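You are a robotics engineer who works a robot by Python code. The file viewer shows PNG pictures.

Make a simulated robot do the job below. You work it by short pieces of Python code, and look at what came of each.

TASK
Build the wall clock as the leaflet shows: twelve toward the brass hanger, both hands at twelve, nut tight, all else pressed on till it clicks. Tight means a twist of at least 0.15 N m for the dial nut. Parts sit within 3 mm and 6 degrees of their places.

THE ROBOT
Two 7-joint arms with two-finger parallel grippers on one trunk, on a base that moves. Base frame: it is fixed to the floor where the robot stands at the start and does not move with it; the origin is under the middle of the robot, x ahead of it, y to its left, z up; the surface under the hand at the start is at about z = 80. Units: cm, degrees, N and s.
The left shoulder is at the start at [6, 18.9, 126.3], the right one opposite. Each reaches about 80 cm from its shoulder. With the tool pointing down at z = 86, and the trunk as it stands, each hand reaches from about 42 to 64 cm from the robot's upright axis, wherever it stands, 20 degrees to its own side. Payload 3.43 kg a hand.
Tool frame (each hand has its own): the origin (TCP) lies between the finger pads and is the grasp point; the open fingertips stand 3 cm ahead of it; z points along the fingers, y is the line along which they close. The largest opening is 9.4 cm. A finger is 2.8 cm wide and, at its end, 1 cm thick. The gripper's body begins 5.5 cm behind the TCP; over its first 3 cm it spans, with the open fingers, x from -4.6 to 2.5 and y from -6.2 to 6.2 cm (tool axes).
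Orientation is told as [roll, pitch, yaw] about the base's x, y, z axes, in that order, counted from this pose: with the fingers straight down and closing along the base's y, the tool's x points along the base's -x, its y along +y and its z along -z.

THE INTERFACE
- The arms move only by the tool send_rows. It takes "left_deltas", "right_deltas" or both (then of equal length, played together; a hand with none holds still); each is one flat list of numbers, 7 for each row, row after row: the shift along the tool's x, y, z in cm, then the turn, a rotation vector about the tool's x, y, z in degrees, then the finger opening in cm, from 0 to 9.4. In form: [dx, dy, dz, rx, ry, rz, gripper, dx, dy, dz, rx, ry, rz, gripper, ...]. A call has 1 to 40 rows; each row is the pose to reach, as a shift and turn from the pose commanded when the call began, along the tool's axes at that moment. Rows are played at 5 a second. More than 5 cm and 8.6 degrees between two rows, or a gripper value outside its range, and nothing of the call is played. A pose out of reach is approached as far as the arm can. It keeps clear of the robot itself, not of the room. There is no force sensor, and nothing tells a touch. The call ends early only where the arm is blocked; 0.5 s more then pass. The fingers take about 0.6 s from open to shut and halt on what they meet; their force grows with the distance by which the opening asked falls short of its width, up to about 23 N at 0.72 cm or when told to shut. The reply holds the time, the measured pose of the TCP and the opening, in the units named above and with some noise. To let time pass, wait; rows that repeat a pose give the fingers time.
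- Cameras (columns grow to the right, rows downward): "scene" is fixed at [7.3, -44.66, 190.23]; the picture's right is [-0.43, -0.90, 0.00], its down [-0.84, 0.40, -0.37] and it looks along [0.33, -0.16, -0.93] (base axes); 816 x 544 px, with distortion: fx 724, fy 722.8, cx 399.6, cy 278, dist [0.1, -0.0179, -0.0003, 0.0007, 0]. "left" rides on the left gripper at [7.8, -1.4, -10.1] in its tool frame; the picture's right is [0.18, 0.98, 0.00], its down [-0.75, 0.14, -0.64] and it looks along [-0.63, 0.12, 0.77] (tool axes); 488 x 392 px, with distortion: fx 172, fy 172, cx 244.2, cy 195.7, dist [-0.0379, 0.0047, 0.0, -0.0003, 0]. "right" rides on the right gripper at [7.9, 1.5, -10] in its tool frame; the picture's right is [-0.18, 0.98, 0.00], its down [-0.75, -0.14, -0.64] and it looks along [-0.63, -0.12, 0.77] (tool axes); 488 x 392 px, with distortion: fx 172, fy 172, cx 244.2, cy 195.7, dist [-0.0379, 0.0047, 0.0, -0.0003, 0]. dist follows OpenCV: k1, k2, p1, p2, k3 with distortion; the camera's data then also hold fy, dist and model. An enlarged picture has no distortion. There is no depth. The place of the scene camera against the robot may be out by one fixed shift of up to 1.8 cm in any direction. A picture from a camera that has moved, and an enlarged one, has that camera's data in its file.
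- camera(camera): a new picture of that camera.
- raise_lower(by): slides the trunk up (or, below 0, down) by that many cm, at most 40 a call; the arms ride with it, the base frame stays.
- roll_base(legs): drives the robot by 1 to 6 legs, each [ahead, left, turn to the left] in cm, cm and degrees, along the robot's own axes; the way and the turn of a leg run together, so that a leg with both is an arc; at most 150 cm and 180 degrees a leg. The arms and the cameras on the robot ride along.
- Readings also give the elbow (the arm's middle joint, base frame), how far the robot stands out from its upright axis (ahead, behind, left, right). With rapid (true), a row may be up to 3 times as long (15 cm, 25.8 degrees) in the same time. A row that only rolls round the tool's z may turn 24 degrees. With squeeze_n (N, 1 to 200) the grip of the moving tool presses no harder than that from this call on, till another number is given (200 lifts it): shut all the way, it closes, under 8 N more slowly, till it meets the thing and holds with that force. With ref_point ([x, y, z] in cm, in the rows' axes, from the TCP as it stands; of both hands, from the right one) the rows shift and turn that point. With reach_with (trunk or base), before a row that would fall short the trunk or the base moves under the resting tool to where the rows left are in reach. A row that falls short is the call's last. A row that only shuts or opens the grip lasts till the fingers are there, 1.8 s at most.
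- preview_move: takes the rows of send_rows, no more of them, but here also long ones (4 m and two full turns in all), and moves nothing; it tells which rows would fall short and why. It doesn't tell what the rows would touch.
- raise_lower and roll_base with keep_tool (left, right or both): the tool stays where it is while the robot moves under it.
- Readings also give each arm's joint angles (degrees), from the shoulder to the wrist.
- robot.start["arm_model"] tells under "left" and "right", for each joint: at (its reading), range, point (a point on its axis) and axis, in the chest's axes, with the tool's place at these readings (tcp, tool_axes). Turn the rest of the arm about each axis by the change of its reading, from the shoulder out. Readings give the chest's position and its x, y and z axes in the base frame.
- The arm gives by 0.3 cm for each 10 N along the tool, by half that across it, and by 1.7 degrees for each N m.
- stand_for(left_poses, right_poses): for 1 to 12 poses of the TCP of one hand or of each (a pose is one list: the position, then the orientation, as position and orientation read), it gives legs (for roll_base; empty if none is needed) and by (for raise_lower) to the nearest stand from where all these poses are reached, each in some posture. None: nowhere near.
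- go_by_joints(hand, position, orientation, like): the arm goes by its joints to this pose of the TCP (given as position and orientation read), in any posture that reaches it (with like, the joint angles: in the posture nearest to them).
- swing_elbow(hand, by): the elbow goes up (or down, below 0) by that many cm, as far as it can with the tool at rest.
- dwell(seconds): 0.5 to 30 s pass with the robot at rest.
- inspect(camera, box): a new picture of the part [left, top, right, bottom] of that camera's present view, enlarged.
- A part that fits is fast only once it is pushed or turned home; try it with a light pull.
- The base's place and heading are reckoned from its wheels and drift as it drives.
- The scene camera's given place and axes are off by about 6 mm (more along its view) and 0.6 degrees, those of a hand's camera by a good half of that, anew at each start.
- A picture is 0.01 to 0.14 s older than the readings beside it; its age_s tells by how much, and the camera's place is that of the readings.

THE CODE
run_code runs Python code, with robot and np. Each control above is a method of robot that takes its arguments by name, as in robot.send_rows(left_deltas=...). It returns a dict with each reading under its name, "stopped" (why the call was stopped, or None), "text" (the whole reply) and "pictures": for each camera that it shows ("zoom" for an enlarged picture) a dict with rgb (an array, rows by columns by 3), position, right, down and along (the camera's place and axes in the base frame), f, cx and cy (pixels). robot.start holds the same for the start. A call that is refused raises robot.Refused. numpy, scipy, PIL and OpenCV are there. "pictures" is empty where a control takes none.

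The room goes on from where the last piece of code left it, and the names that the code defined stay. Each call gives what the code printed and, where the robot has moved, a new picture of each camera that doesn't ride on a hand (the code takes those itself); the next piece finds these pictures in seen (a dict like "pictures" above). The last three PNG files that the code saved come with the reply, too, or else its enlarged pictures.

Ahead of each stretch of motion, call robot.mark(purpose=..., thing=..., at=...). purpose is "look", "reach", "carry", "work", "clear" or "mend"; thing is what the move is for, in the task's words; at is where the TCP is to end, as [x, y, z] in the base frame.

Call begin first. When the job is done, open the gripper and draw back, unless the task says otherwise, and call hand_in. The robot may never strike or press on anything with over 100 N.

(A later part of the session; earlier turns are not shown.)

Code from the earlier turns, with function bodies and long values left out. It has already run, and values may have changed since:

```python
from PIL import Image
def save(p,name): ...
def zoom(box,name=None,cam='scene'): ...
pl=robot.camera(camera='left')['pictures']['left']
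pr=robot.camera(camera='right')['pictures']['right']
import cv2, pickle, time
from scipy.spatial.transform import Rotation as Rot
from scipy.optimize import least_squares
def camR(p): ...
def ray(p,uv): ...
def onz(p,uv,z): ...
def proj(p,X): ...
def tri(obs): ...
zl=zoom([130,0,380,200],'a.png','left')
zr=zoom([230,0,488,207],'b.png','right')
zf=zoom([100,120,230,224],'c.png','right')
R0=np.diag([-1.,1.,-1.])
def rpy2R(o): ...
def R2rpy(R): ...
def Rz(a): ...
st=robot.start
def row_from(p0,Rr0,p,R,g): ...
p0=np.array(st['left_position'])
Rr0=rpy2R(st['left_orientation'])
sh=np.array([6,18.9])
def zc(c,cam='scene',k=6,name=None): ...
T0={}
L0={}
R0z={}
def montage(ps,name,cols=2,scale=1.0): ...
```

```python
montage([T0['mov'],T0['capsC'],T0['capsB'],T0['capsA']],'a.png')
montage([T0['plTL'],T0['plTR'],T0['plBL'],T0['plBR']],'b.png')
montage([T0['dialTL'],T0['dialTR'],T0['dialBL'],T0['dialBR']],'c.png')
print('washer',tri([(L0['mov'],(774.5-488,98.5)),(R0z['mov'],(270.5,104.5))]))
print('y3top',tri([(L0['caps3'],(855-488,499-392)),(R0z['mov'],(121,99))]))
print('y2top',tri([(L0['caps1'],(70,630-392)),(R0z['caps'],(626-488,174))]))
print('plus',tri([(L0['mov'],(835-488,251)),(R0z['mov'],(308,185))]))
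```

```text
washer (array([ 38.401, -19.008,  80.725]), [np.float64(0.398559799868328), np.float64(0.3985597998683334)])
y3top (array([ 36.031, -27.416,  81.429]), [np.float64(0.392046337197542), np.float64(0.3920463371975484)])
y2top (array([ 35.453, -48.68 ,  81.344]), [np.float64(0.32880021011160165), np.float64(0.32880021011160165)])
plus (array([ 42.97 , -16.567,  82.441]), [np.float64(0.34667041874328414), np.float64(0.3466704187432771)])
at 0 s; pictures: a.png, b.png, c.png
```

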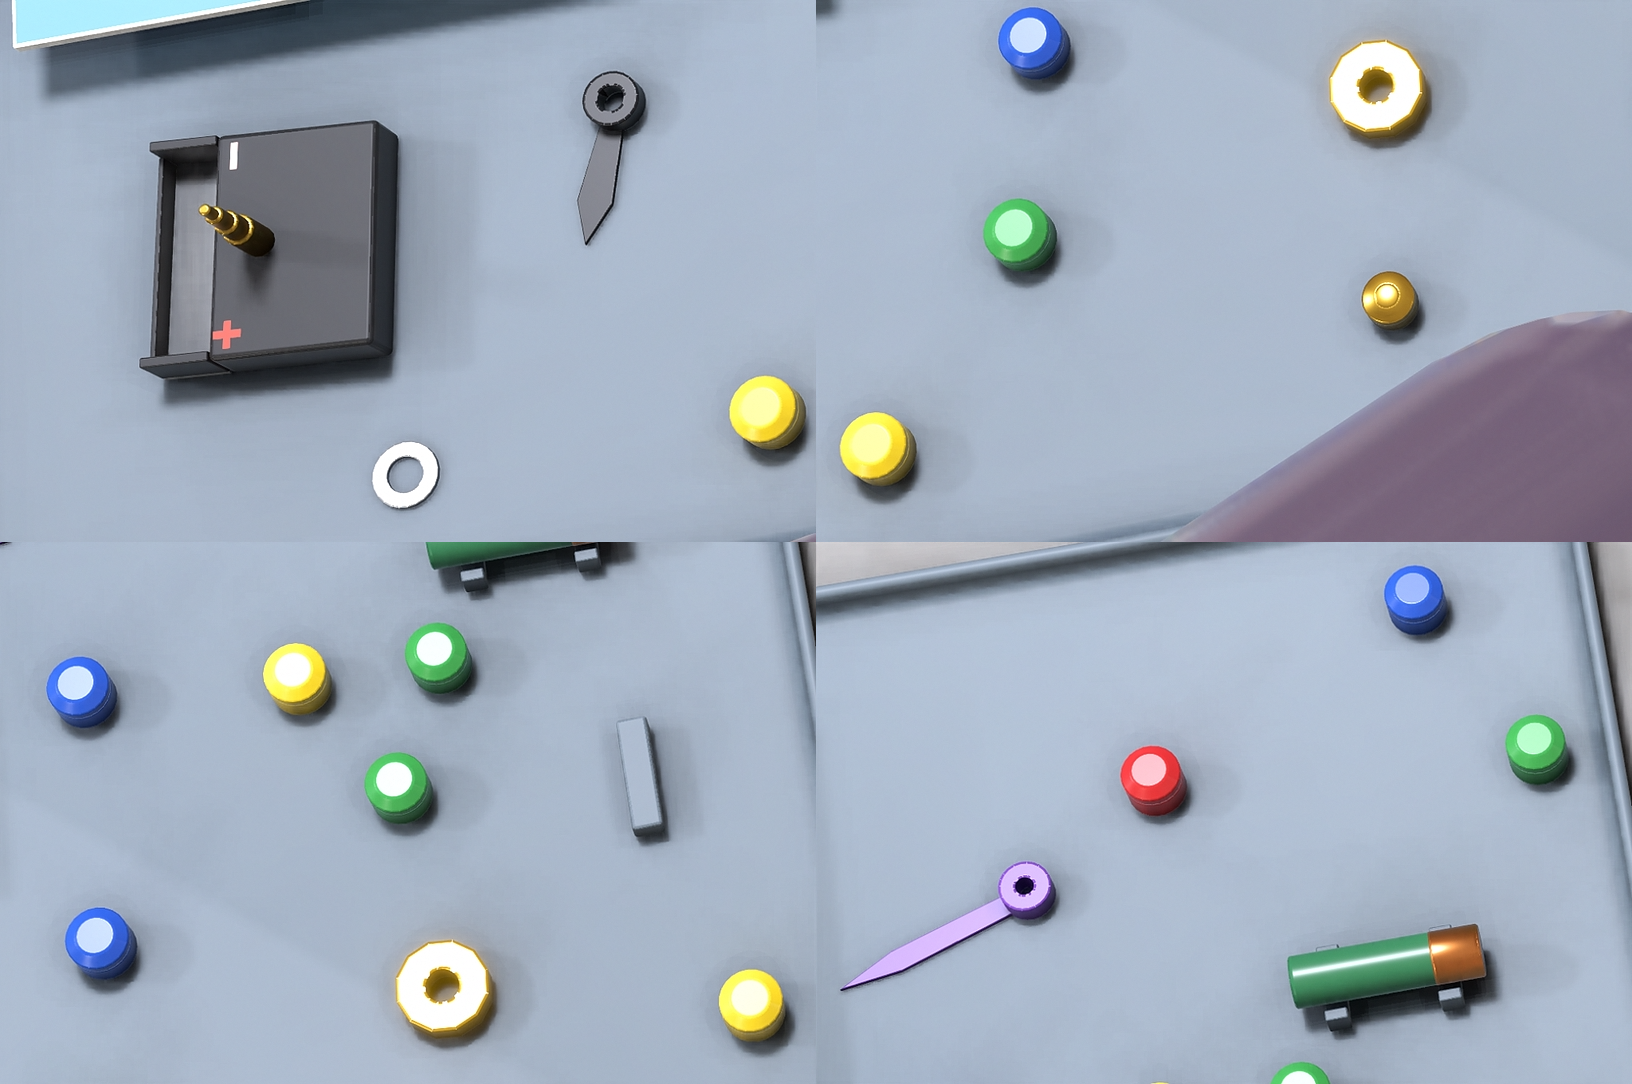

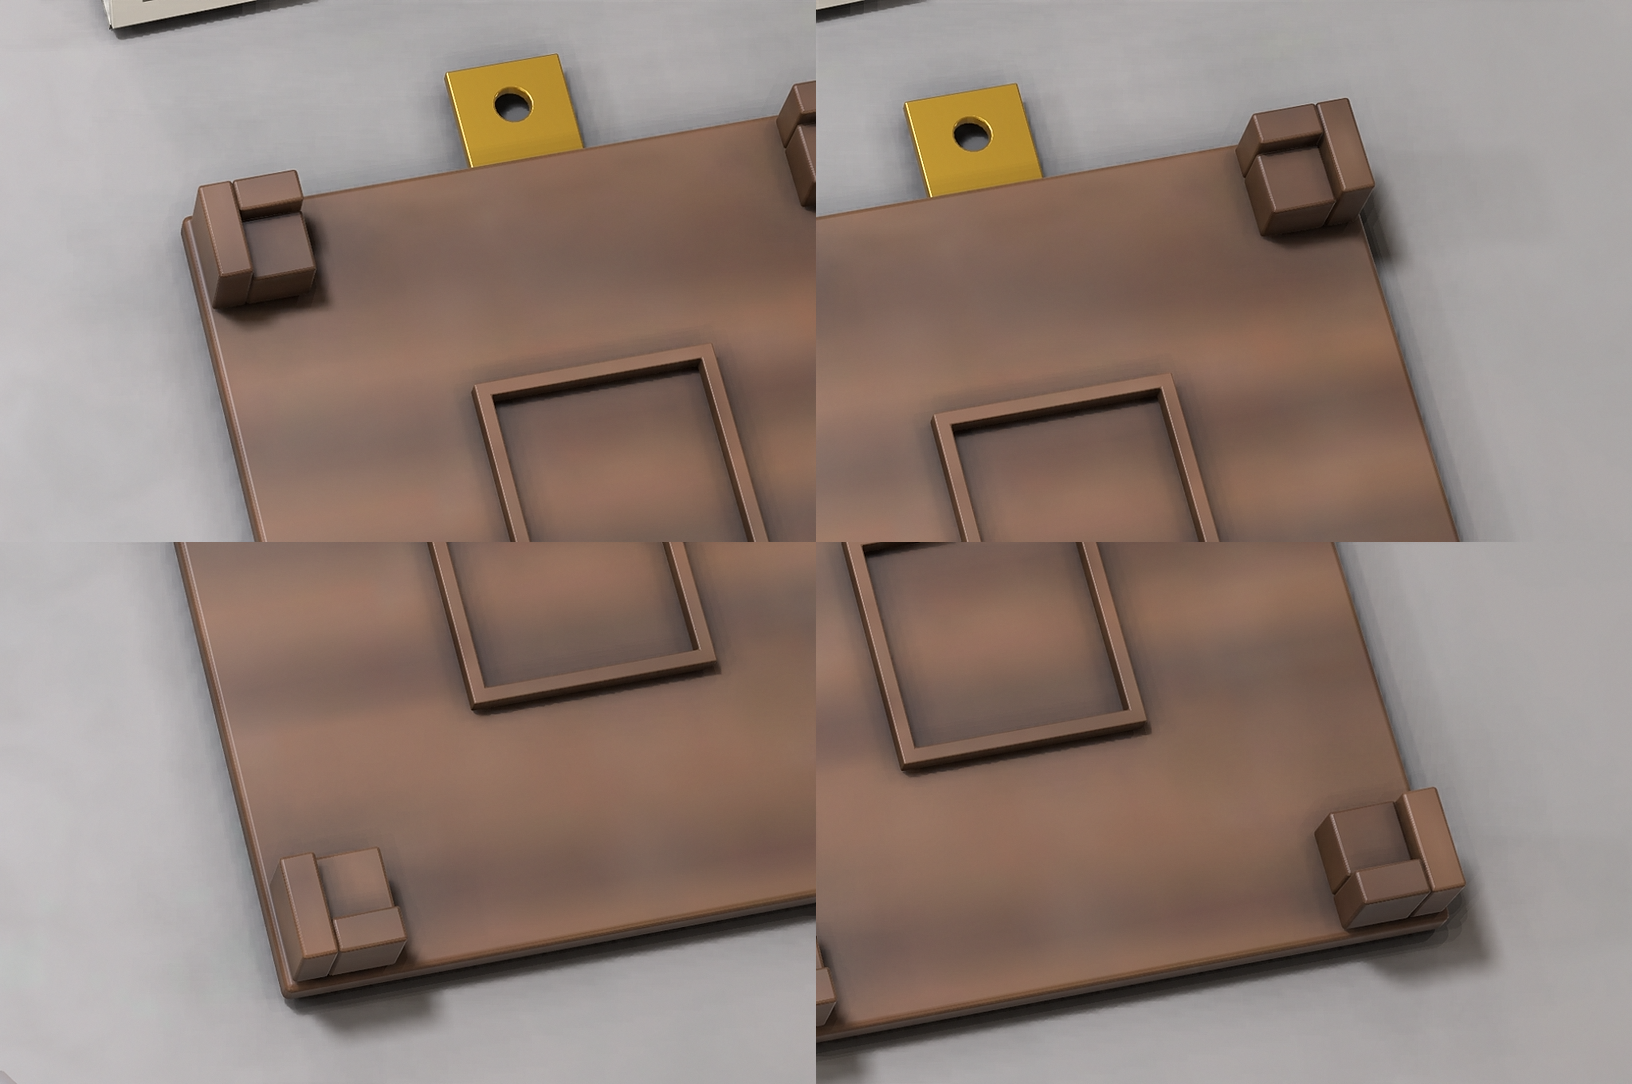

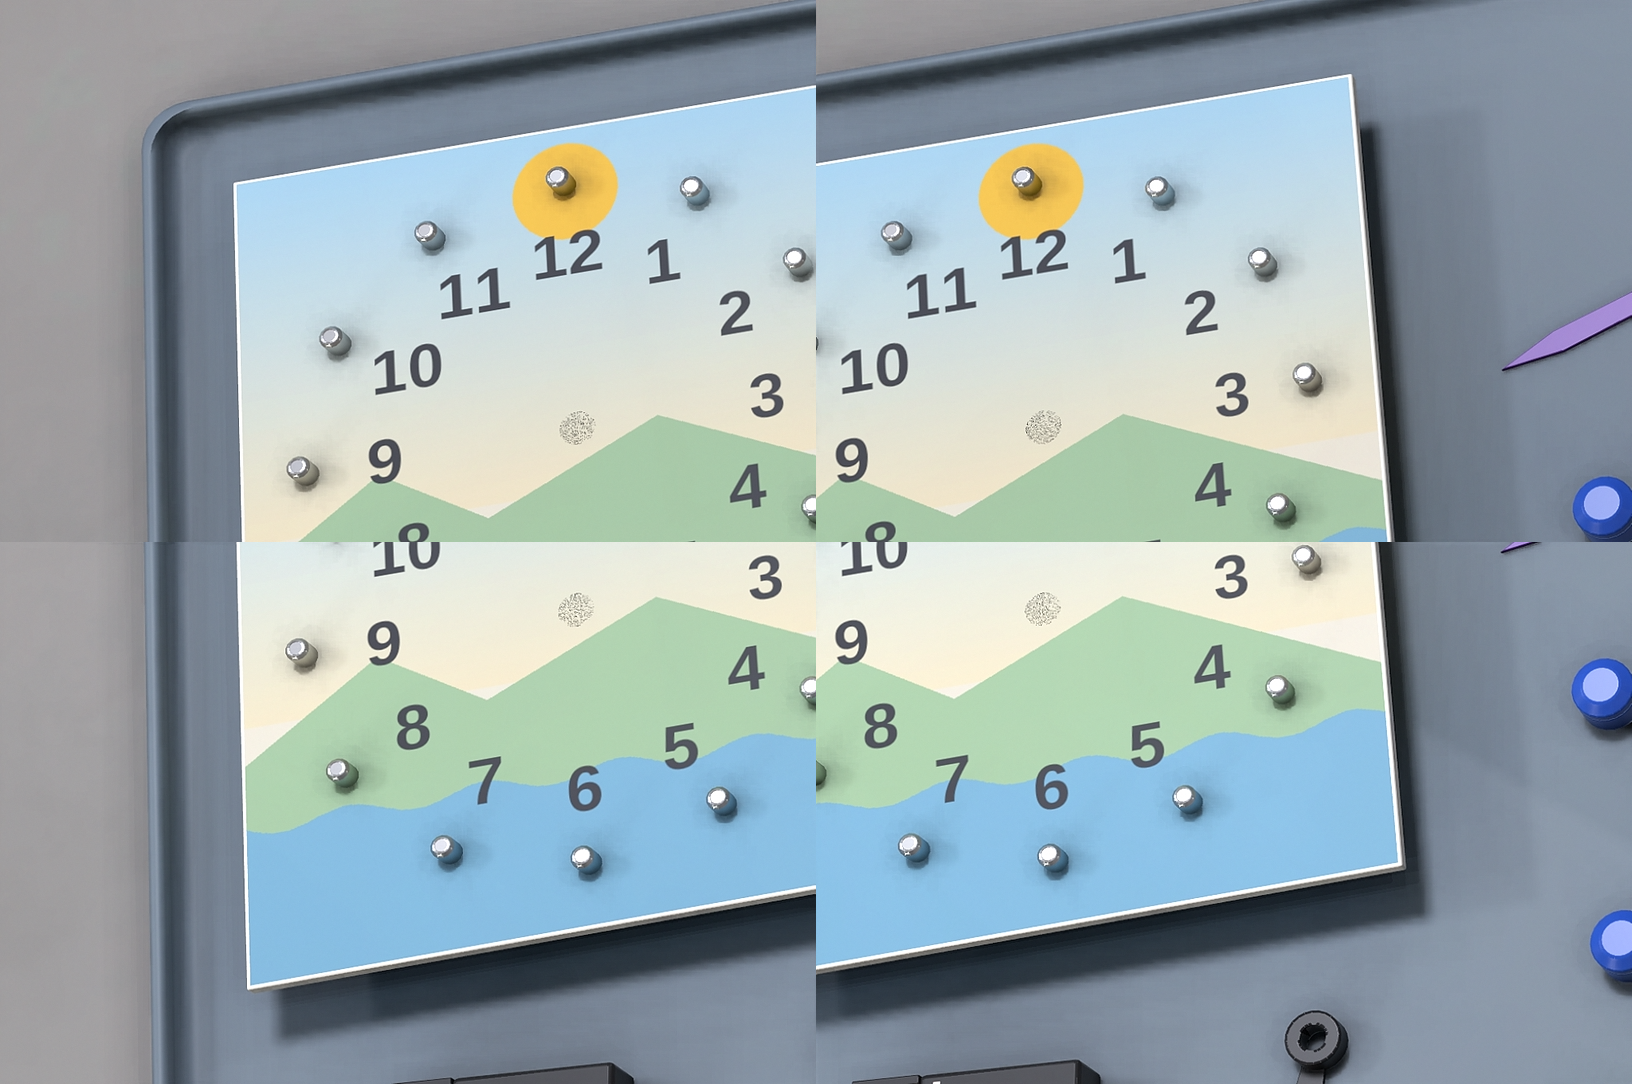

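```python
for k,p in L0.items(): print(k,p['position'],p['along'],p['right'])
print(pl['position'],pl['along'])
TH=-15.0
def T2B(u,v,z): return Rz(TH)@np.array([u,v,z],float)
def B2T(p): return Rz(-TH)@np.array(p,float)
base_xy=T2B(1.5,-51.7,0); head=-57.0
print(base_xy)
def toRob(p): return Rz(-head)@(np.array(p)-base_xy)
def look_R(az,down):
    # tool z toward azimuth az, pitched down, camera (tool +x) on top
    z=np.array([np.cos(np.radians(az))*np.cos(np.radians(down)),np.sin(np.radians(az))*np.cos(np.radians(down)),-np.sin(np.radians(down))])
    y=np.cross(z,[0,0,1.]); y/=np.linalg.norm(y); x=np.cross(y,z)
    return np.array([x,y,z]).T
pR0=np.array(st['right_position']);RR0=rpy2R(st['right_orientation'])
for (u,v,az,dn) in [(39,-86,46,20),(37,-84,35,20),(36,-82,25,20),(40,-88,50,25)]:
    pt=toRob(T2B(u,v,89))+[0,0,6]; Rt=look_R(az+TH-head,dn)
    print(pt,Rt[:,0],R2rpy(Rt))
    r=robot.preview_move(right_deltas=row_from(pR0,RR0,pt,Rt,9.4),left_deltas=row_from(p0,Rr0,[38,30,106],rpy2R([0,0,30]),9.4))
    print(r['text'][:500])
```

```text
dial [ 26.31  -8.41 117.95] [ 0.633  0.119 -0.765] [-0.185  0.983 -0.   ]
mov [ 26.31  -8.41 117.95] [ 0.633  0.119 -0.765] [-0.185  0.983 -0.   ]
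caps1 [ 26.31  -8.41 117.95] [ 0.633  0.119 -0.765] [-0.185  0.983 -0.   ]
caps2 [ 26.31  -8.41 117.95] [ 0.633  0.119 -0.765] [-0.185  0.983 -0.   ]
caps3 [ 26.31  -8.41 117.95] [ 0.633  0.119 -0.765] [-0.185  0.983 -0.   ]
[ 26.31  -8.41 117.95] [ 0.633  0.119 -0.765]
[-11.932 -50.327   0.   ]
[50.819 -0.397 95.   ] [0.012 0.342 0.94 ] [  0.  70. -92.]
right hand would fall short: row 1 (row 1: joint 6 at its end (1 is at the shoulder); short by 26.1 cm and 46.0 degrees; another posture of the arm reaches the last pose; with reach_with the robot looks for a place from which the rows are in reach)
[47.995 -0.249 95.   ] [0.077 0.333 0.94 ] [   0.   70. -103.]
right hand would fall short: row 1 (row 1: joint 6 at its end (1 is at the shoulder); short by 19.5 cm and 37.0 degrees; another posture of the arm reaches the last pose; with reach_with the robot looks for a place from which the rows are in reach)
[45.913  0.568 95.   ] [0.134 0.315 0.94 ] [   0.   70. -113.]
right hand would fall short: row 1 (row 1: joint 6 at its end (1 is at the shoulder); short by 16.1 cm and 33.0 degrees; another posture of the arm reaches the last pose; with reach_with the robot looks for a place from which the rows are in reach)
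[52.901 -1.215 95.   ] [-0.015  0.422  0.906] [  0.  65. -88.]
right hand would fall short: row 1 (row 1: joint 3, 6 at its end (1 is at the shoulder); short by 24.6 cm and 40.0 degrees; another posture of the arm reaches the last pose; with reach_with the robot looks for a place from which the rows are in reach)
at 0 s; pictures: scene
```

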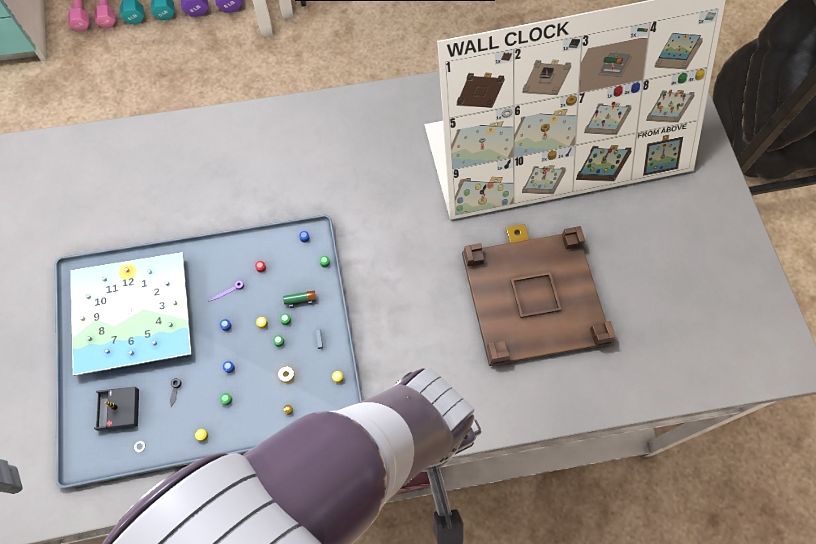

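```python
AM=robot.start['arm_model']
def fk(h,q):
    m=AM[h]; R=np.eye(3); t=np.zeros(3); pts=[]
    for i in range(7):
        a=np.array(m['axis'][i]); a/=np.linalg.norm(a); c=np.array(m['point'][i])
        pts.append(R@c+t)
        Ri=Rot.from_rotvec(a*np.radians(q[i]-m['at'][i])).as_matrix()
        t=R@(c-Ri@c)+t; R=R@Ri
    return R@np.array(m['tcp'])+t, R@np.array(m['tool_axes']).T, np.array(pts)
CH=np.array(st['chest axes']).T; CP=np.array(st['chest position'])
def ik(h,p,R,q0,cp=CP,ch=CH):
    lo,hi=np.array(AM[h]['range']).T
    pc=ch.T@(np.array(p)-cp); Rc=ch.T@R
    def f(q):
        a,b,_=fk(h,q)
        return np.r_[a-pc,20*Rot.from_matrix(b.T@Rc).as_rotvec(),0.0005*(q-q0)]
    s=least_squares(f,np.clip(q0,lo+1,hi-1),bounds=(lo,hi))
    return s.x,np.linalg.norm(s.fun[:6])
CAM={'left':(np.array([7.8,-1.4,-10.1]),None),'right':(np.array([7.9,1.5,-10.]),None)}
HE={}
for h,p in (('left',pl),('right',pr)):
    Rt=rpy2R(st[h+'_orientation']); HE[h]=(Rt.T@(p['position']-np.array(st[h+'_position'])),Rt.T@camR(p)); print(HE[h])
def fakecam(h,p,R):
    Rc=R@HE[h][1]
    d=dict(pr); d.update(position=p+R@HE[h][0],right=Rc[:,0],down=Rc[:,1],along=Rc[:,2]); return d
mask=np.zeros((392,488),np.uint8)
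cv2.fillPoly(mask,[np.array([(50,392),(85,300),(110,268),(125,235),(165,180),(182,158),(200,188),(188,226),(322,210),(303,138),(320,140),(350,170),(392,205),(398,250),(430,290),(488,380),(488,392)],np.int32)],1)
free=cv2.distanceTransform(np.pad(1-mask,1),cv2.DIST_L2,3)[1:-1,1:-1]
Cc=np.array([54.3,-71.2,83.])
ring=np.array([[Cc[0]+7.5*np.cos(a),Cc[1]+7.5*np.sin(a),z] for a in np.radians(np.arange(0,360,30)) for z in (82,86)])
rng=np.random.default_rng(0); res=[]
for it in range(40000):
    az=rng.uniform(-150,-90); d=rng.uniform(22,32)
    p=np.array([Cc[0]+d*np.cos(np.radians(az)),Cc[1]+d*np.sin(np.radians(az)),rng.uniform(86,94)])
    o=[rng.uniform(-25,25),rng.uniform(-30,20),rng.uniform(-60,150)]
    R=rpy2R(o); c=fakecam('right',p,R)
    cc=(ring-c['position'])@camR(c)
    if cc[:,2].min()<5: continue
    uv=proj(c,ring)
    if uv.min()<3 or uv[:,0].max()>484 or uv[:,1].max()>388: continue
    m=free[uv[:,1].astype(int),uv[:,0].astype(int)].min()
    if m<4: continue
    dc=Cc-c['position']; el=np.degrees(np.arctan2(-dc[2],np.hypot(*dc[:2])))
    body=np.array([p+R@np.array([x,y,z]) for x,y,z in [(0,5.7,3),(0,-5.7,3),(-4.6,6.2,-6),(-4.6,-6.2,-6),(2.5,6.2,-6),(2.5,-6.2,-6),(11,0,-10),(0,0,-20)]])
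    clear=np.hypot(*(body-Cc)[:,:2].T).min()
    if clear<21 or el>29 or body[:,2].min()<82.5: continue
    res.append((np.linalg.norm(dc),el,np.degrees(np.arctan2(dc[1],dc[0])),clear,m,p,o,uv.mean(0)))
print(len(res))
q0=np.array(st['right_joint angles'])
for r in sorted(res,key=lambda r:r[0]-0.15*r[2]+0.1*np.hypot(*r[6][:2]))[:40]:
    pt=toRob(T2B(*r[5]))+[0,0,6]; Rt=Rz(TH-head)@rpy2R(r[6])
    q,e=ik('right',pt,Rt,np.array([0,40,20,90,0,30,0.]))
    print(np.round(r[:5],1),r[5].round(1),np.round(r[6]),r[7].round(),q.round(),round(e,2))
```

```text
(array([ 7.657, -1.486, -9.963]), array([[ 0.187, -0.752, -0.633],
       [ 0.982,  0.144,  0.119],
       [ 0.002, -0.644,  0.765]]))
(array([ 7.94 ,  1.551, -9.901]), array([[-0.187, -0.754, -0.63 ],
       [ 0.982, -0.143, -0.12 ],
       [ 0.001, -0.641,  0.767]]))
253
[36.1 17.9 87.5 21.2  5.5] [ 44.7 -96.8  89.3] [ -7. -28. 146.] [ 83. 185.] [-10.  84. -12.  58.  14.  55. 172.] 9.59
[37.7 27.5 84.3 21.6  6.7] [ 43.4 -96.9  93.4] [ -2. -17. 145.] [ 79. 181.] [-10.  78. -12.  62.  10.  55. 172.] 6.63
[35.4 26.6 72.9 22.1  4.8] [ 51.8 -99.6  88.2] [25.  8. -8.] [423.  83.] [-10.  94. -12.  38.  21.  55. -30.] 10.14
[36.8 24.8 74.5 21.6 15.1] [ 40.7 -95.6  89.4] [-16.  -0. 149.] [ 87. 166.] [ -7.  76.   2.  54.  21.  52. 163.] 0.0
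[36.9 26.1 78.5 23.   6.7] [  54.2 -100.4   88.7] [21.  6. 10.] [422. 133.] [-12.  94. -12.  34.  14.  55. -43.] 11.7
[36.3 16.  76.6 21.3 19.7] [ 40.2 -95.1  87.9] [-24. -20. 148.] [ 91. 150.] [ -6.  84. -12.  64.  26.  55. 166.] 5.15
[36.4 20.1 72.7 21.5 14.3] [ 38.6 -94.3  89. ] [-23. -13. 149.] [ 84. 137.] [ -6.  82. -12.  67.  26.  55. 161.] 2.43
[38.6 24.5 77.5 23.3  5.5] [ 41.5 -97.6  90.4] [-10.  -6. 144.] [ 87. 191.] [ -7.  83. -12.  57.  15.  55. 172.] 1.75
[37.5 21.9 71.9 22.8 12.4] [ 39.1 -96.   88.3] [-16.  -3. 145.] [ 77. 176.] [ -6.  75.   3.  56.  20.  51. 166.] 0.0
[39.3 22.6 91.1 23.1  8.2] [ 46.6 -99.3  93. ] [ -5. -27. 148.] [ 93. 177.] [-10.  81. -12.  57.  11.  55. 172.] 10.85
[36.7 27.3 64.5 21.3 15.3] [ 36.1 -91.9  91.4] [-14.  -6. 139.] [ 82. 152.] [ -9.  61.   8.  73.  22.  44. 171.] 0.0
[36.4 27.  68.5 22.4  6.8] [ 47.9 -99.1  88.2] [23. 13. -2.] [419. 141.] [-10.  90. -12.  47.  15.  55. -33.] 9.76
[37.2 25.8 62.4 21.9  4.1] [ 35.7 -92.   90.5] [ -9.  -6. 128.] [ 89. 191.] [ -10.   61.    7.   76. -164.  -39.    7.] 0.0
[36.6 22.2 67.7 21.9  8.6] [ 36.2 -92.8  90.3] [-25. -12. 149.] [ 81. 113.] [ -5.  78. -12.  75.  28.  55. 158.] 1.23
[34.5 27.1 52.4 21.   4.8] [ 42.8 -96.1  88.2] [ 25.   7. -27.] [417.  86.] [ -6.  87. -12.  56.  28.  55. -23.] 3.18
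[36.7 28.6 64.9 22.6 12.4] [ 48.4 -99.6  90.5] [ 23.   3. -12.] [414.  88.] [ -8.  89. -12.  45.  23.  55. -31.] 6.66
[39.8 20.6 87.2 24.6  9.6] [  44.4 -100.2   91.6] [ -3. -26. 145.] [ 79. 192.] [ -8.  82. -12.  57.  10.  55. 172.] 9.8
[37.2 26.9 67.1 22.1 13.3] [ 51.1 -99.3  92. ] [ 17. -13.   6.] [402. 117.] [ -9.  91. -12.  37.  25.  55. -51.] 5.1
[40.1 20.1 81.1 25.3  6.8] [  42.2 -100.1   89.3] [ -9. -13. 145.] [ 80. 198.] [ -6.  86. -12.  54.  13.  55. 172.] 4.74
[40.9 23.9 85.9 24.9  5.5] [  45.  -100.7   92. ] [-11. -12. 150.] [ 97. 184.] [ -8.  84. -12.  52.  12.  55. 172.] 5.86
[38.1 22.1 69.3 22.7 14.6] [ 37.5 -94.8  89.9] [-15. -11. 138.] [ 89. 170.] [  -6.   74.    2.   57. -161.  -58.   -5.] 0.0
[38.4 26.2 71.1 24.6  7.5] [ 41.  -98.6  88.5] [ -9.  18. 145.] [ 65. 217.] [ -8.  68.   5.  71.  26.  20. 156.] 0.0
[40.1 26.8 78.6 24.4  6.7] [ 40.6 -98.4  93.4] [ -7. -13. 146.] [ 75. 172.] [ -7.  77. -12.  64.  11.  55. 172.] 3.96
[38.  25.6 69.1 23.3  5.1] [  50.1 -100.4   89.9] [21. -2.  5.] [406. 136.] [ -9.  91. -12.  40.  20.  55. -46.] 7.87
[36.8 20.  66.  21.  19.7] [ 36.2 -91.8  90.3] [-23. -20. 137.] [100. 141.] [  -5.   75.    2.   58. -153.  -65.   -6.] 0.0
[37.6 26.3 67.5 22.2  9.6] [ 51.9 -99.4  93.1] [ 12. -21.  13.] [404. 124.] [ -9.  92. -12.  34.  27.  55. -60.] 3.7
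[39.2 20.4 80.1 24.   5.7] [ 40.8 -98.1  91.6] [ -7. -27. 142.] [ 75. 175.] [ -6.  79. -12.  66.  15.  55. 172.] 8.06
[38.4 24.2 72.7 23.4 11. ] [  53.3 -100.8   91.1] [ 20. -14.  11.] [400. 121.] [ -9.  94. -12.  32.  26.  55. -57.] 7.68
[41.6 22.7 94.1 25.4  9.6] [  48.1 -102.2   93.5] [ -2. -25. 150.] [ 85. 189.] [-10.  83. -12.  51.   5.  55. 172.] 11.76
[36.6 24.9 58.2 22.1 13.4] [ 33.6 -90.7  89.6] [-22.   1. 143.] [ 78. 122.] [ -5.  58.  10.  86.  43.  33. 142.] 0.0
[35.7 24.4 55.1 21.4 18.1] [ 45.5 -97.6  89.6] [ 25.  -9. -15.] [404.  95.] [ -6.  89. -12.  48.  32.  55. -41.] 2.0
[38.3 25.6 73.2 21.6 25.6] [ 38.6 -94.3  94. ] [-18. -20. 144.] [101. 131.] [ -7.  73. -12.  74.  22.  55. 172.] 4.29
[39.8 23.1 78.3 24.4  6.7] [ 40.1 -98.3  92.1] [-11. -18. 146.] [ 75. 164.] [ -7.  78. -12.  65.  14.  55. 172.] 5.17
[39.5 26.5 71.  23.9 17.4] [ 38.4 -96.8  91.6] [-13.  -2. 144.] [ 85. 170.] [ -6.  68.   4.  61.  17.  50. 169.] 0.0
[40.3 25.3 77.7 24.7 12.4] [ 40.2 -98.6  92.7] [-10. -13. 146.] [ 78. 170.] [ -7.  78. -12.  63.  12.  55. 172.] 3.63
[36.  27.7 55.  21.3 33.8] [ 34.3 -90.1  89.3] [-21.  14. 145.] [ 89. 127.] [ -7.  52.  17.  92.  79.  21. 102.] 0.0
[38.2 21.3 68.1 22.6 19.7] [ 36.8 -94.3  89.9] [-20. -12. 140.] [ 95. 154.] [  -4.   74.    2.   58. -156.  -59.  -11.] 0.0
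[35.5 23.2 48.8 21.2 12.4] [ 31.6 -86.8  87.9] [-22.   3. 132.] [ 78. 134.] [  -8.   53.   16.   97. -103.  -21.  -62.] 0.0
[40.5 20.7 85.2 24.5 13.3] [ 43.5 -99.9  92.3] [ -9. -27. 145.] [ 90. 173.] [ -7.  80. -12.  60.  14.  55. 172.] 9.59
[37.8 25.8 67.3 22.   8.2] [ 51.2 -99.3  92.2] [ 23. -15.   5.] [381. 109.] [ -8.  91. -12.  40.  31.  55. -55.] 5.83
at 0 s; pictures: none, as the robot has not moved
```

```python
RT=Rz(TH)
def Tpose(r,h):
    p=RT.T@np.array(r[h+'_position']); R=RT.T@rpy2R(r[h+'_orientation']); return p,R
CMD={}; GRIP={'left':9.4,'right':9.4}; LOG=[]
def setcmd(h,p,R,yaw_hint=None):
    o=R2rpy(R)
    if yaw_hint is not None: o[2]+=360*np.round((yaw_hint-o[2])/360)
    CMD[h]=np.r_[p,o]
for h in ('left','right'): setcmd(h,*Tpose(st,h))
def dense(W,blend):
    W=[np.array(w,float) for w in W]; out=[W[0]]
    def seg(a,b,n=40): return [a+(b-a)*t for t in np.linspace(0,1,n)[1:]]
    cur=W[0]
    for i in range(1,len(W)-1):
        a,b,c=W[i-1],W[i],W[i+1]
        la=max(np.linalg.norm((b-a)[:3]),1e-6); lc=max(np.linalg.norm((c-b)[:3]),1e-6)
        bl=blend[i-1] if hasattr(blend,'__len__') else blend
        fa=min(0.5,bl/la); fc=min(0.5,bl/lc)
        s=b+(a-b)*fa; e=b+(c-b)*fc
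        out+=seg(cur,s); out+=[(1-t)**2*s+2*t*(1-t)*b+t*t*e for t in np.linspace(0,1,30)[1:]]; cur=e
    out+=seg(cur,W[-1]); return np.array(out)
def sample(D,v,w,n=None,ramp=2.0):
    d=np.diff(D,axis=0)
    c=np.maximum(np.linalg.norm(d[:,:3],axis=1)/v,np.linalg.norm(d[:,3:6],axis=1)/w)+1e-9
    s=np.r_[0,np.cumsum(c)]; L=s[-1]
    if n is None: n=max(1,int(np.ceil(L+ramp))) if L>0.6 else (2 if L>0.15 else 1)
    t=np.linspace(0,n,400); rp=min(ramp,n/2)
    vel=np.minimum(1,np.minimum(t,n-t)/max(rp,1e-6)); pos=np.r_[0,np.cumsum((vel[1:]+vel[:-1])/2)]; pos*=L/pos[-1]
    si=np.interp(np.arange(1,n+1),t,pos)
    return np.array([np.interp(si,s,D[:,k]) for k in range(D.shape[1])]).T
def mk(h,wps,v=4.5,w=8.2,blend=4,n=None,ramp=2.0):
    W=[np.r_[CMD[h],GRIP[h]]]
    for x in wps:
        x=np.array(x,float)
        if len(x)==6: x=np.r_[x,W[-1][6]]
        W.append(x)
    return sample(dense(W,blend),v,w,n,ramp)
def torows(h,P):
    p0=CMD[h][:3]; Ra=rpy2R(CMD[h][3:]); rows=[]
    for x in P: rows+=row_from(p0,Ra,x[:3],rpy2R(x[3:6]),float(np.clip(x[6],0,9.4)))
    return [float(a) for a in rows]
LAST={}
def show(r,hs=('left',)):
    for h in hs:
        p,R=Tpose(r,h); o=R2rpy(R); o[2]+=360*np.round((CMD[h][5]-o[2])/360)
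        print(h,'t',r['time'],'pos',p.round(2),'rpy',o.round(1),'open',r[h+'_opening'],'err',(p-CMD[h][:3]).round(2),'q',np.round(r[h+'_joint angles']),'STOP: '+str(r['stopped']) if r['stopped'] else '')
def play(Ps,quiet=False,**kw):
    n=len(next(iter(Ps.values())))
    for i in range(0,n,40):
        r=robot.send_rows(**{h+'_deltas':torows(h,P[i:i+40]) for h,P in Ps.items()},**kw)
        for h,P in Ps.items(): CMD[h]=P[i:i+40][-1][:6].copy(); GRIP[h]=float(P[i:i+40][-1][6])
        LAST.update(r); LOG.append(({h:CMD[h].copy() for h in CMD},{k:v for k,v in r.items() if k!='pictures'}))
        if r['stopped']: print('STOPPED',r['text'][:600]); break
    if not quiet: show(r,tuple(Ps))
    return r
def prev(Ps):
    return robot.preview_move(**{h+'_deltas':torows(h,P[:40]) for h,P in Ps.items()})['text']
def mark(purpose,thing,at): robot.mark(purpose=purpose,thing=thing,at=[float(a) for a in RT@np.array(at[:3],float)])
def robT(p,o):   # future table pose -> the same pose against the robot now, in table axes
    pt=toRob(T2B(*p))+[0,0,6]; Rt=Rz(TH-head)@rpy2R(o)
    return np.r_[RT.T@pt,R2rpy(RT.T@Rt)]
tR=robT([40.5,-93,89],[25,-4,-26]); tL=robT([52,-30,99],[0,0,-45])
print(tR,tL,RT@tR[:3],RT@tL[:3])
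c=fakecam('right',np.array([40.5,-93,89]),rpy2R([25,-4,-26])); uv=proj(c,ring); print(c['position'],uv.min(0),uv.max(0),free[uv[:,1].astype(int),uv[:,0].astype(int)].min())
PL=mk('left',[tL],n=18); PR=mk('right',[np.r_[RT.T@np.array([45,-38,104]),10,-2,30,7],np.r_[tR,5]],blend=15,n=18)
print(np.linalg.norm(np.diff(PL[:,:3],axis=0),axis=1).max(),np.linalg.norm(np.diff(PR[:,:3],axis=0),axis=1).max())
print(prev({'left':PL,'right':PR}))
```

```text
[55.878 10.215 95.    25.    -4.    31.   ] [  9.305  54.172 105.      0.      0.     12.   ] [56.618 -4.596 95.   ] [ 23.009  49.917 105.   ]
[ 31.559 -91.731  98.052] [340.785  50.495] [453.302 169.754] 6.8465
3.6226655412099085 4.18158147173927
every row is in reach
at 0 s; pictures: scene
```

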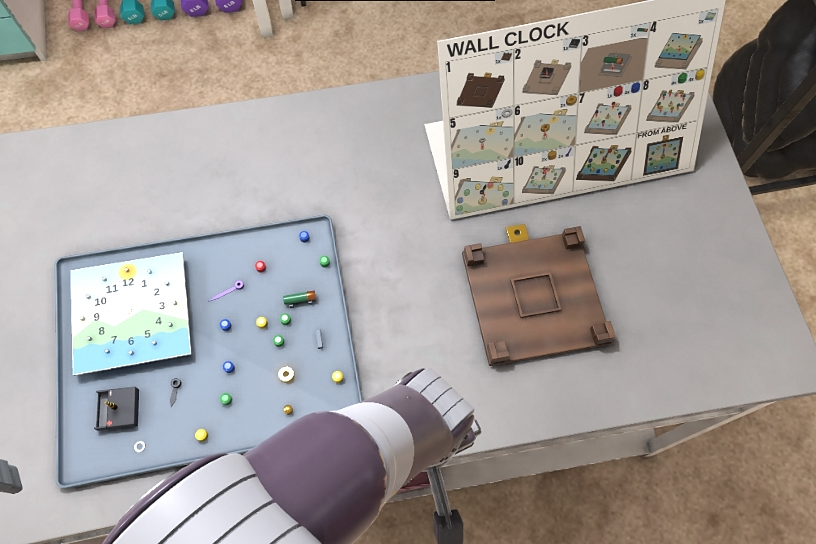

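```python
PR=mk('right',[np.r_[RT.T@np.array([45,-38,104]),10,-2,30,4],np.r_[tR,1.0]],blend=15,n=18)
mark('reach','clock movement',[52,-30,99])
r=play({'left':PL,'right':PR})
print(r['stands out'],r['chest position'])
S1=robot.camera(camera='scene')['pictures']['scene']
T0['capsD']=zc((280,440))
for h in ('left','right'):
    p=robot.camera(camera=h)['pictures'][h]; Rt=rpy2R(r[h+'_orientation'])
    print(h,Rt.T@(p['position']-np.array(r[h+'_position'])),(Rt.T@camR(p)).T.ravel())
    save(p,h+'.png')
```

```text
left t 5.0 pos [  9.47  54.33 104.88] rpy [ 0.1  0.  12.3] open 9.39 err [ 0.17  0.16 -0.12] q [ 61.  30.  17. 108.  -0.  24. -64.] 
right t 5.0 pos [56.03 10.29 94.83] rpy [25.  -4.  31.1] open 0.99 err [ 0.15  0.08 -0.17] q [ -7.  70.  15.  50.  33.  51. -32.] 
[63.0, 23.1, 56.3, 26.7] [-0.46, -0.53, 126.36]
left [  7.721  -1.418 -10.142] [ 0.185  0.983  0.001 -0.753  0.142 -0.643 -0.632  0.118  0.766]
right [ 7.85   1.468 -9.997] [-0.187  0.982 -0.    -0.753 -0.143 -0.643 -0.631 -0.12   0.766]
at 5 s; pictures: scene, left.png, right.png
```

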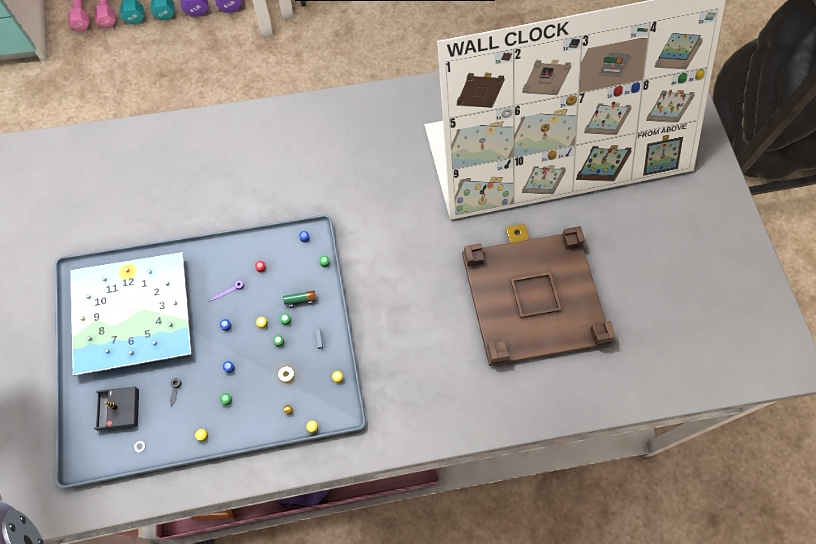

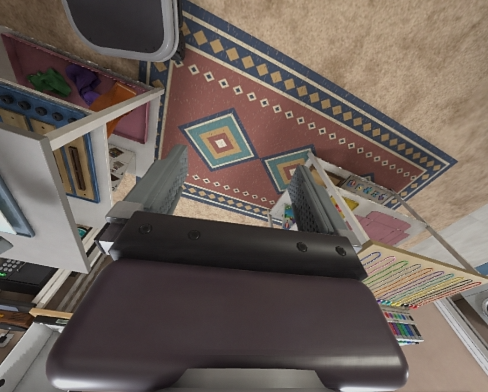

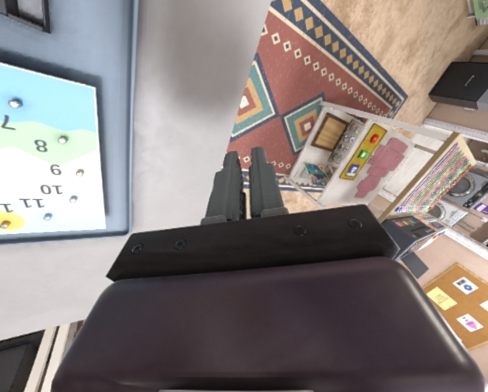

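```python
zl2=zoom([60,0,220,128],'a.png','left')
zs2=zoom([130,440,420,544],'b.png')
zr2=zoom([0,30,150,250],'c.png','right')
pl2=robot.camera(camera='left')['pictures']['left']
for z in (0,5,10): print(z,onz(pl2,[(183,52),(178,65)],z))
for z in (0,5,10,15): print('shelf',z,onz(pl2,[(0,27),(163,88)],z)@RT, onz(S1,[(300,518),(650,455)],z)@RT)
```

```text
0 [[18.445 17.195  0.   ]
 [24.471 14.095  0.   ]]
5 [[18.314 18.575  5.   ]
 [24.078 15.611  5.   ]]
10 [[18.183 19.956 10.   ]
 [23.685 17.126 10.   ]]
shelf 0 [[ 37.35  -65.979   0.   ]
 [ 34.312  13.744   0.   ]] [[  34.374  -19.062    0.   ]
 [  34.033 -108.548    0.   ]]
shelf 5 [[ 35.823 -60.882   5.   ]
 [ 32.917  15.376   5.   ]] [[  33.959  -19.646    5.   ]
 [  33.628 -106.779    5.   ]]
shelf 10 [[ 34.296 -55.784  10.   ]
 [ 31.523  17.008  10.   ]] [[  33.545  -20.229   10.   ]
 [  33.223 -105.01    10.   ]]
shelf 15 [[ 32.77  -50.687  15.   ]
 [ 30.128  18.64   15.   ]] [[  33.131  -20.812   15.   ]
 [  32.817 -103.241   15.   ]]
at 5 s; pictures: a.png, b.png, c.png
```

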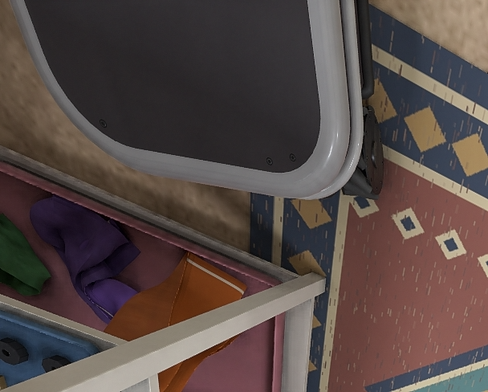

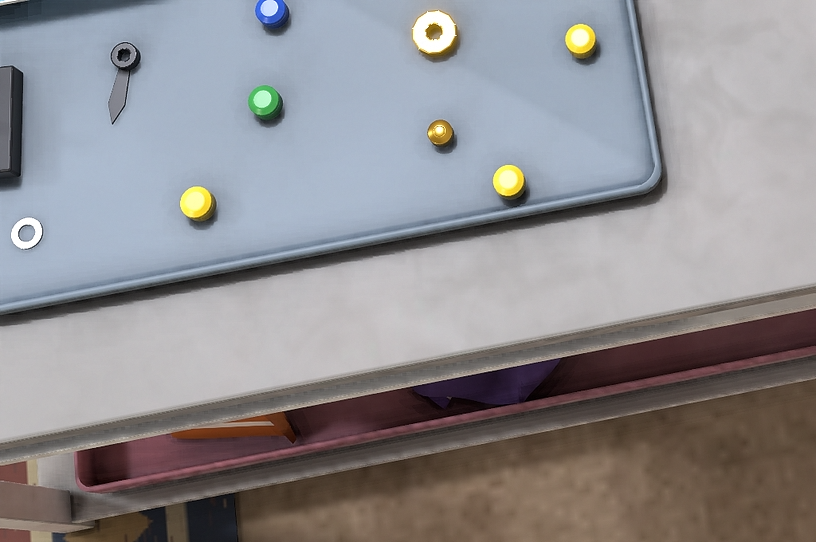

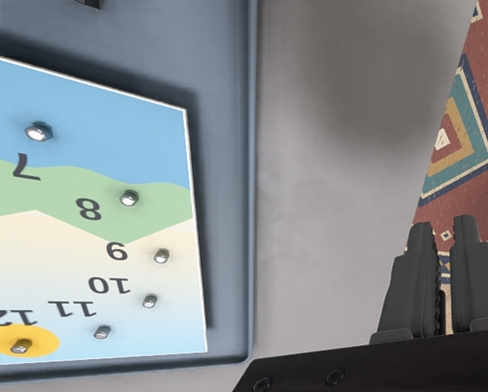

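```python
print(onz(zl2,[(380,195),(383,165)],3))
mark('reach','clock movement',[52,-30,99])
r=robot.roll_base(legs=[[-12.1,-50.5,0]])
print(r['text'])
for h in ('left','right'):
    p=robot.camera(camera=h)['pictures'][h]; save(p,h+'.png'); globals()['p3'+h]=p
```

```text
[[21.648 18.376  3.   ]
 [17.338 19.279  3.   ]]
time: 8.5
left_position: [11.61, -1.62, 104.74]
left_orientation: [0.0, 0.0, -3.0]
left_opening: 9.39
left_joint angles: [61.1, 28.9, 17.5, 109.9, 0.1, 23.7, -63.9]
left_elbow: [4.52, -13.74, 148.53]
right_position: [44.91, -56.29, 94.69]
right_orientation: [25.1, -3.8, 15.6]
right_opening: 0.99
right_joint angles: [-6.3, 68.7, 15.7, 51.1, 33.7, 50.4, -33.7]
right_elbow: [24.19, -67.36, 130.18]
trunk travel left (down, up): [-83.5, 15.5]
robot x, y, heading: [-11.99, -51.36, -0.6]
stands out: [63.3, 24.9, 56.4, 26.3]
chest position: [-11.93, -51.47, 126.3]
chest axes: [[1.0, -0.0057, -0.0016], [0.0057, 1.0, -0.0007], [0.0016, 0.0007, 1.0]]
at 9 s; pictures: scene, left.png, right.png
```

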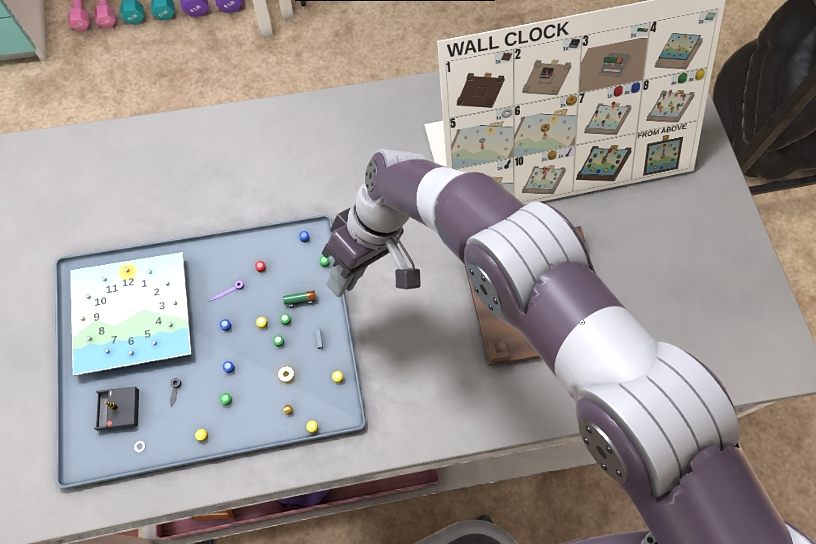

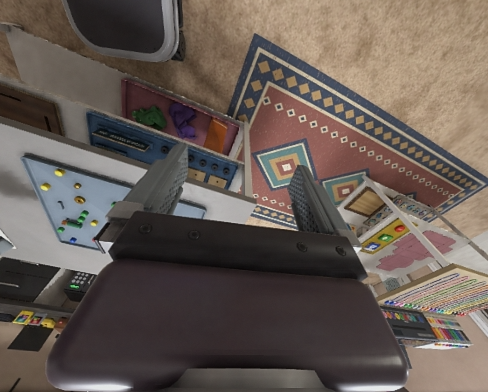

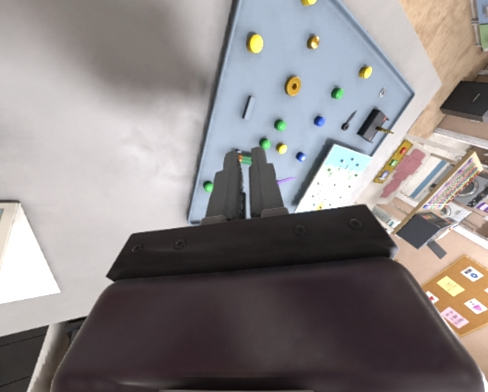

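```python
print('shelf',onz(p3left,[(120,74),(240,121),(20,28)],7)@RT, B2T([-11.99,-51.36,0]))
R1={}
for k,c in {'mov':(365,115),'dial':(340,175),'caps':(290,145),'nut':(285,65)}.items(): R1[k]=zc(c,'right')
montage([R1['mov'],R1['dial'],R1['caps'],R1['nut']],'a.png',scale=1.5)
```

```text
shelf [[  35.843  -58.912    7.   ]
 [  34.449    8.46     7.   ]
 [  33.508 -103.042    7.   ]] [  1.711 -52.713   0.   ]
at 9 s; pictures: a.png
```

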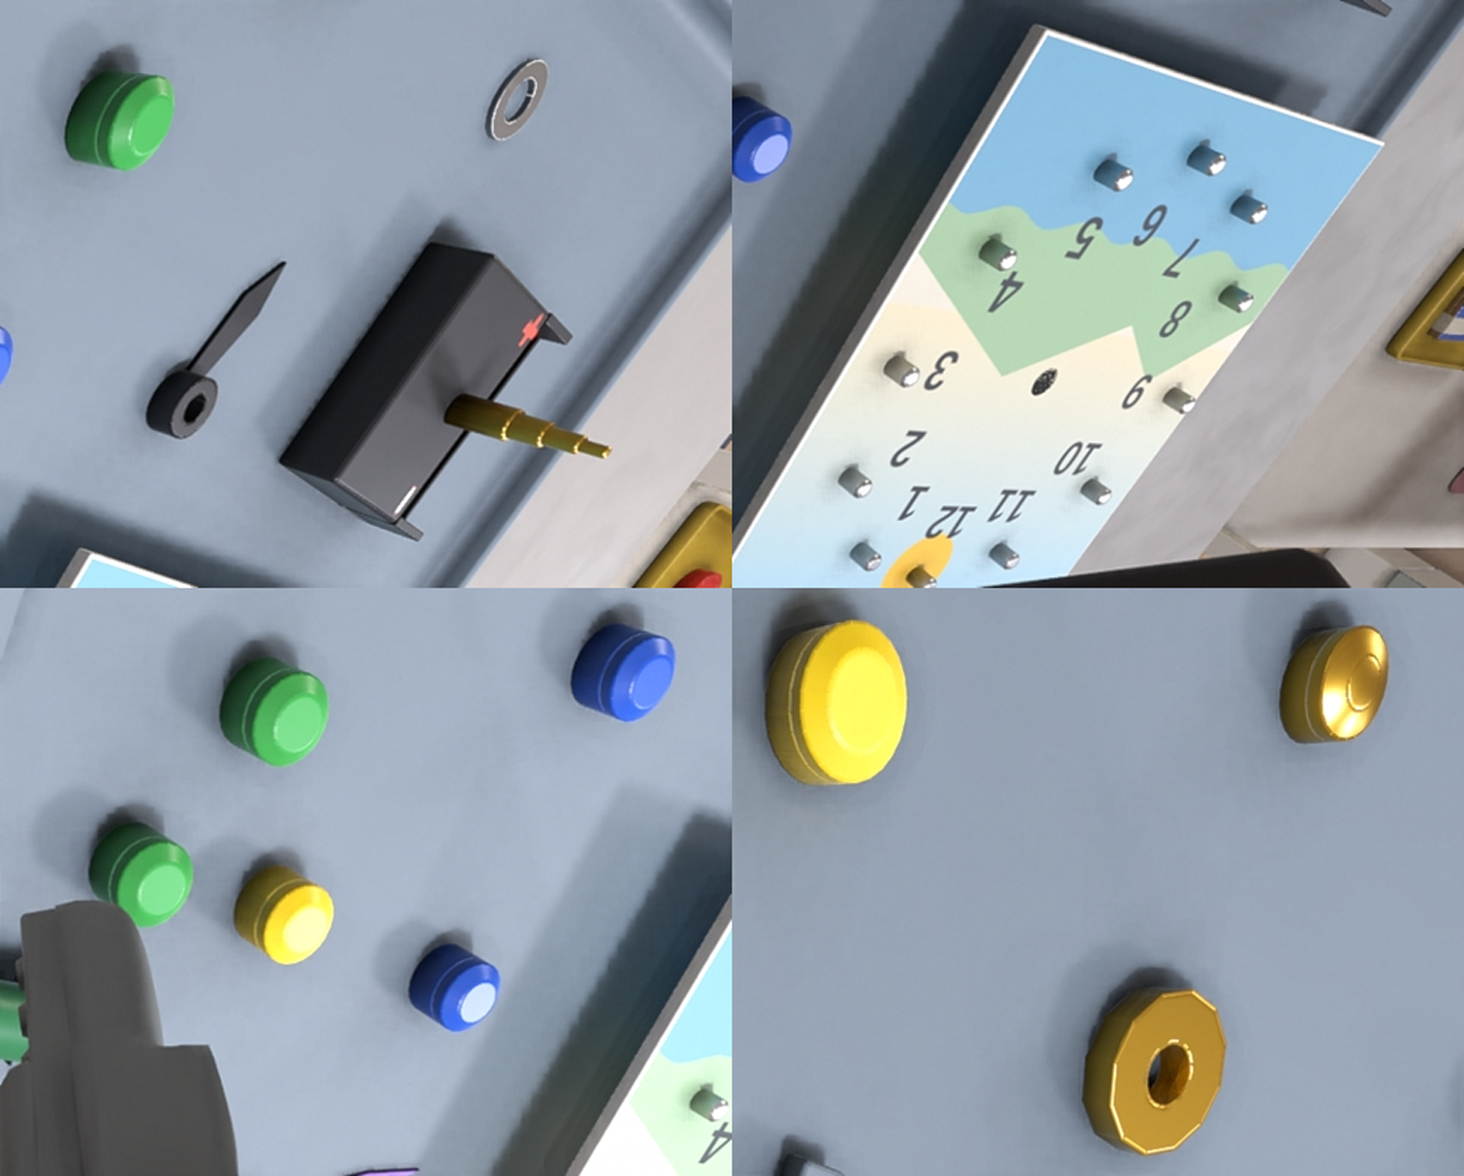

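```python
mark('reach','clock movement',[52,-30,99])
r=robot.roll_base(legs=[[0,0,-56.4]]); print(r['stopped'],r['robot x, y, heading'])
if not r['stopped']:
    r=robot.raise_lower(by=-6); print(r['text'])
LAST.update(r)
for h in ('left','right'):
    p=robot.camera(camera=h)['pictures'][h]; save(p,h+'.png'); globals()['p4'+h]=p
    setcmd(h,*Tpose(r,h)); print(CMD[h])
```

```text
None [-12.26, -51.44, -57.4]
time: 12.6
left_position: [42.68, -44.27, 98.79]
left_orientation: [-0.1, 0.0, -60.1]
left_opening: 9.39
left_joint angles: [61.1, 28.9, 17.6, 109.9, 0.2, 23.6, -63.9]
left_elbow: [28.56, -45.07, 142.73]
right_position: [14.75, -102.01, 88.81]
right_orientation: [25.1, -3.8, -41.5]
right_opening: 0.99
right_joint angles: [-6.2, 68.8, 15.7, 51.0, 33.7, 50.4, -33.8]
right_elbow: [-5.63, -91.01, 123.95]
trunk travel left (down, up): [-77.5, 21.5]
robot x, y, heading: [-12.26, -51.44, -57.4]
stands out: [63.3, 26.0, 56.4, 26.0]
chest position: [-11.99, -51.66, 120.33]
chest axes: [[0.5375, -0.8432, -0.0015], [0.8432, 0.5375, -0.0011], [0.0017, -0.0007, 1.0]]
[ 52.684 -31.715  98.79   -0.1     0.    -45.1  ]
[ 40.65  -94.717  88.81   25.1    -3.8   -26.5  ]
at 13 s; pictures: scene, left.png, right.png
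```

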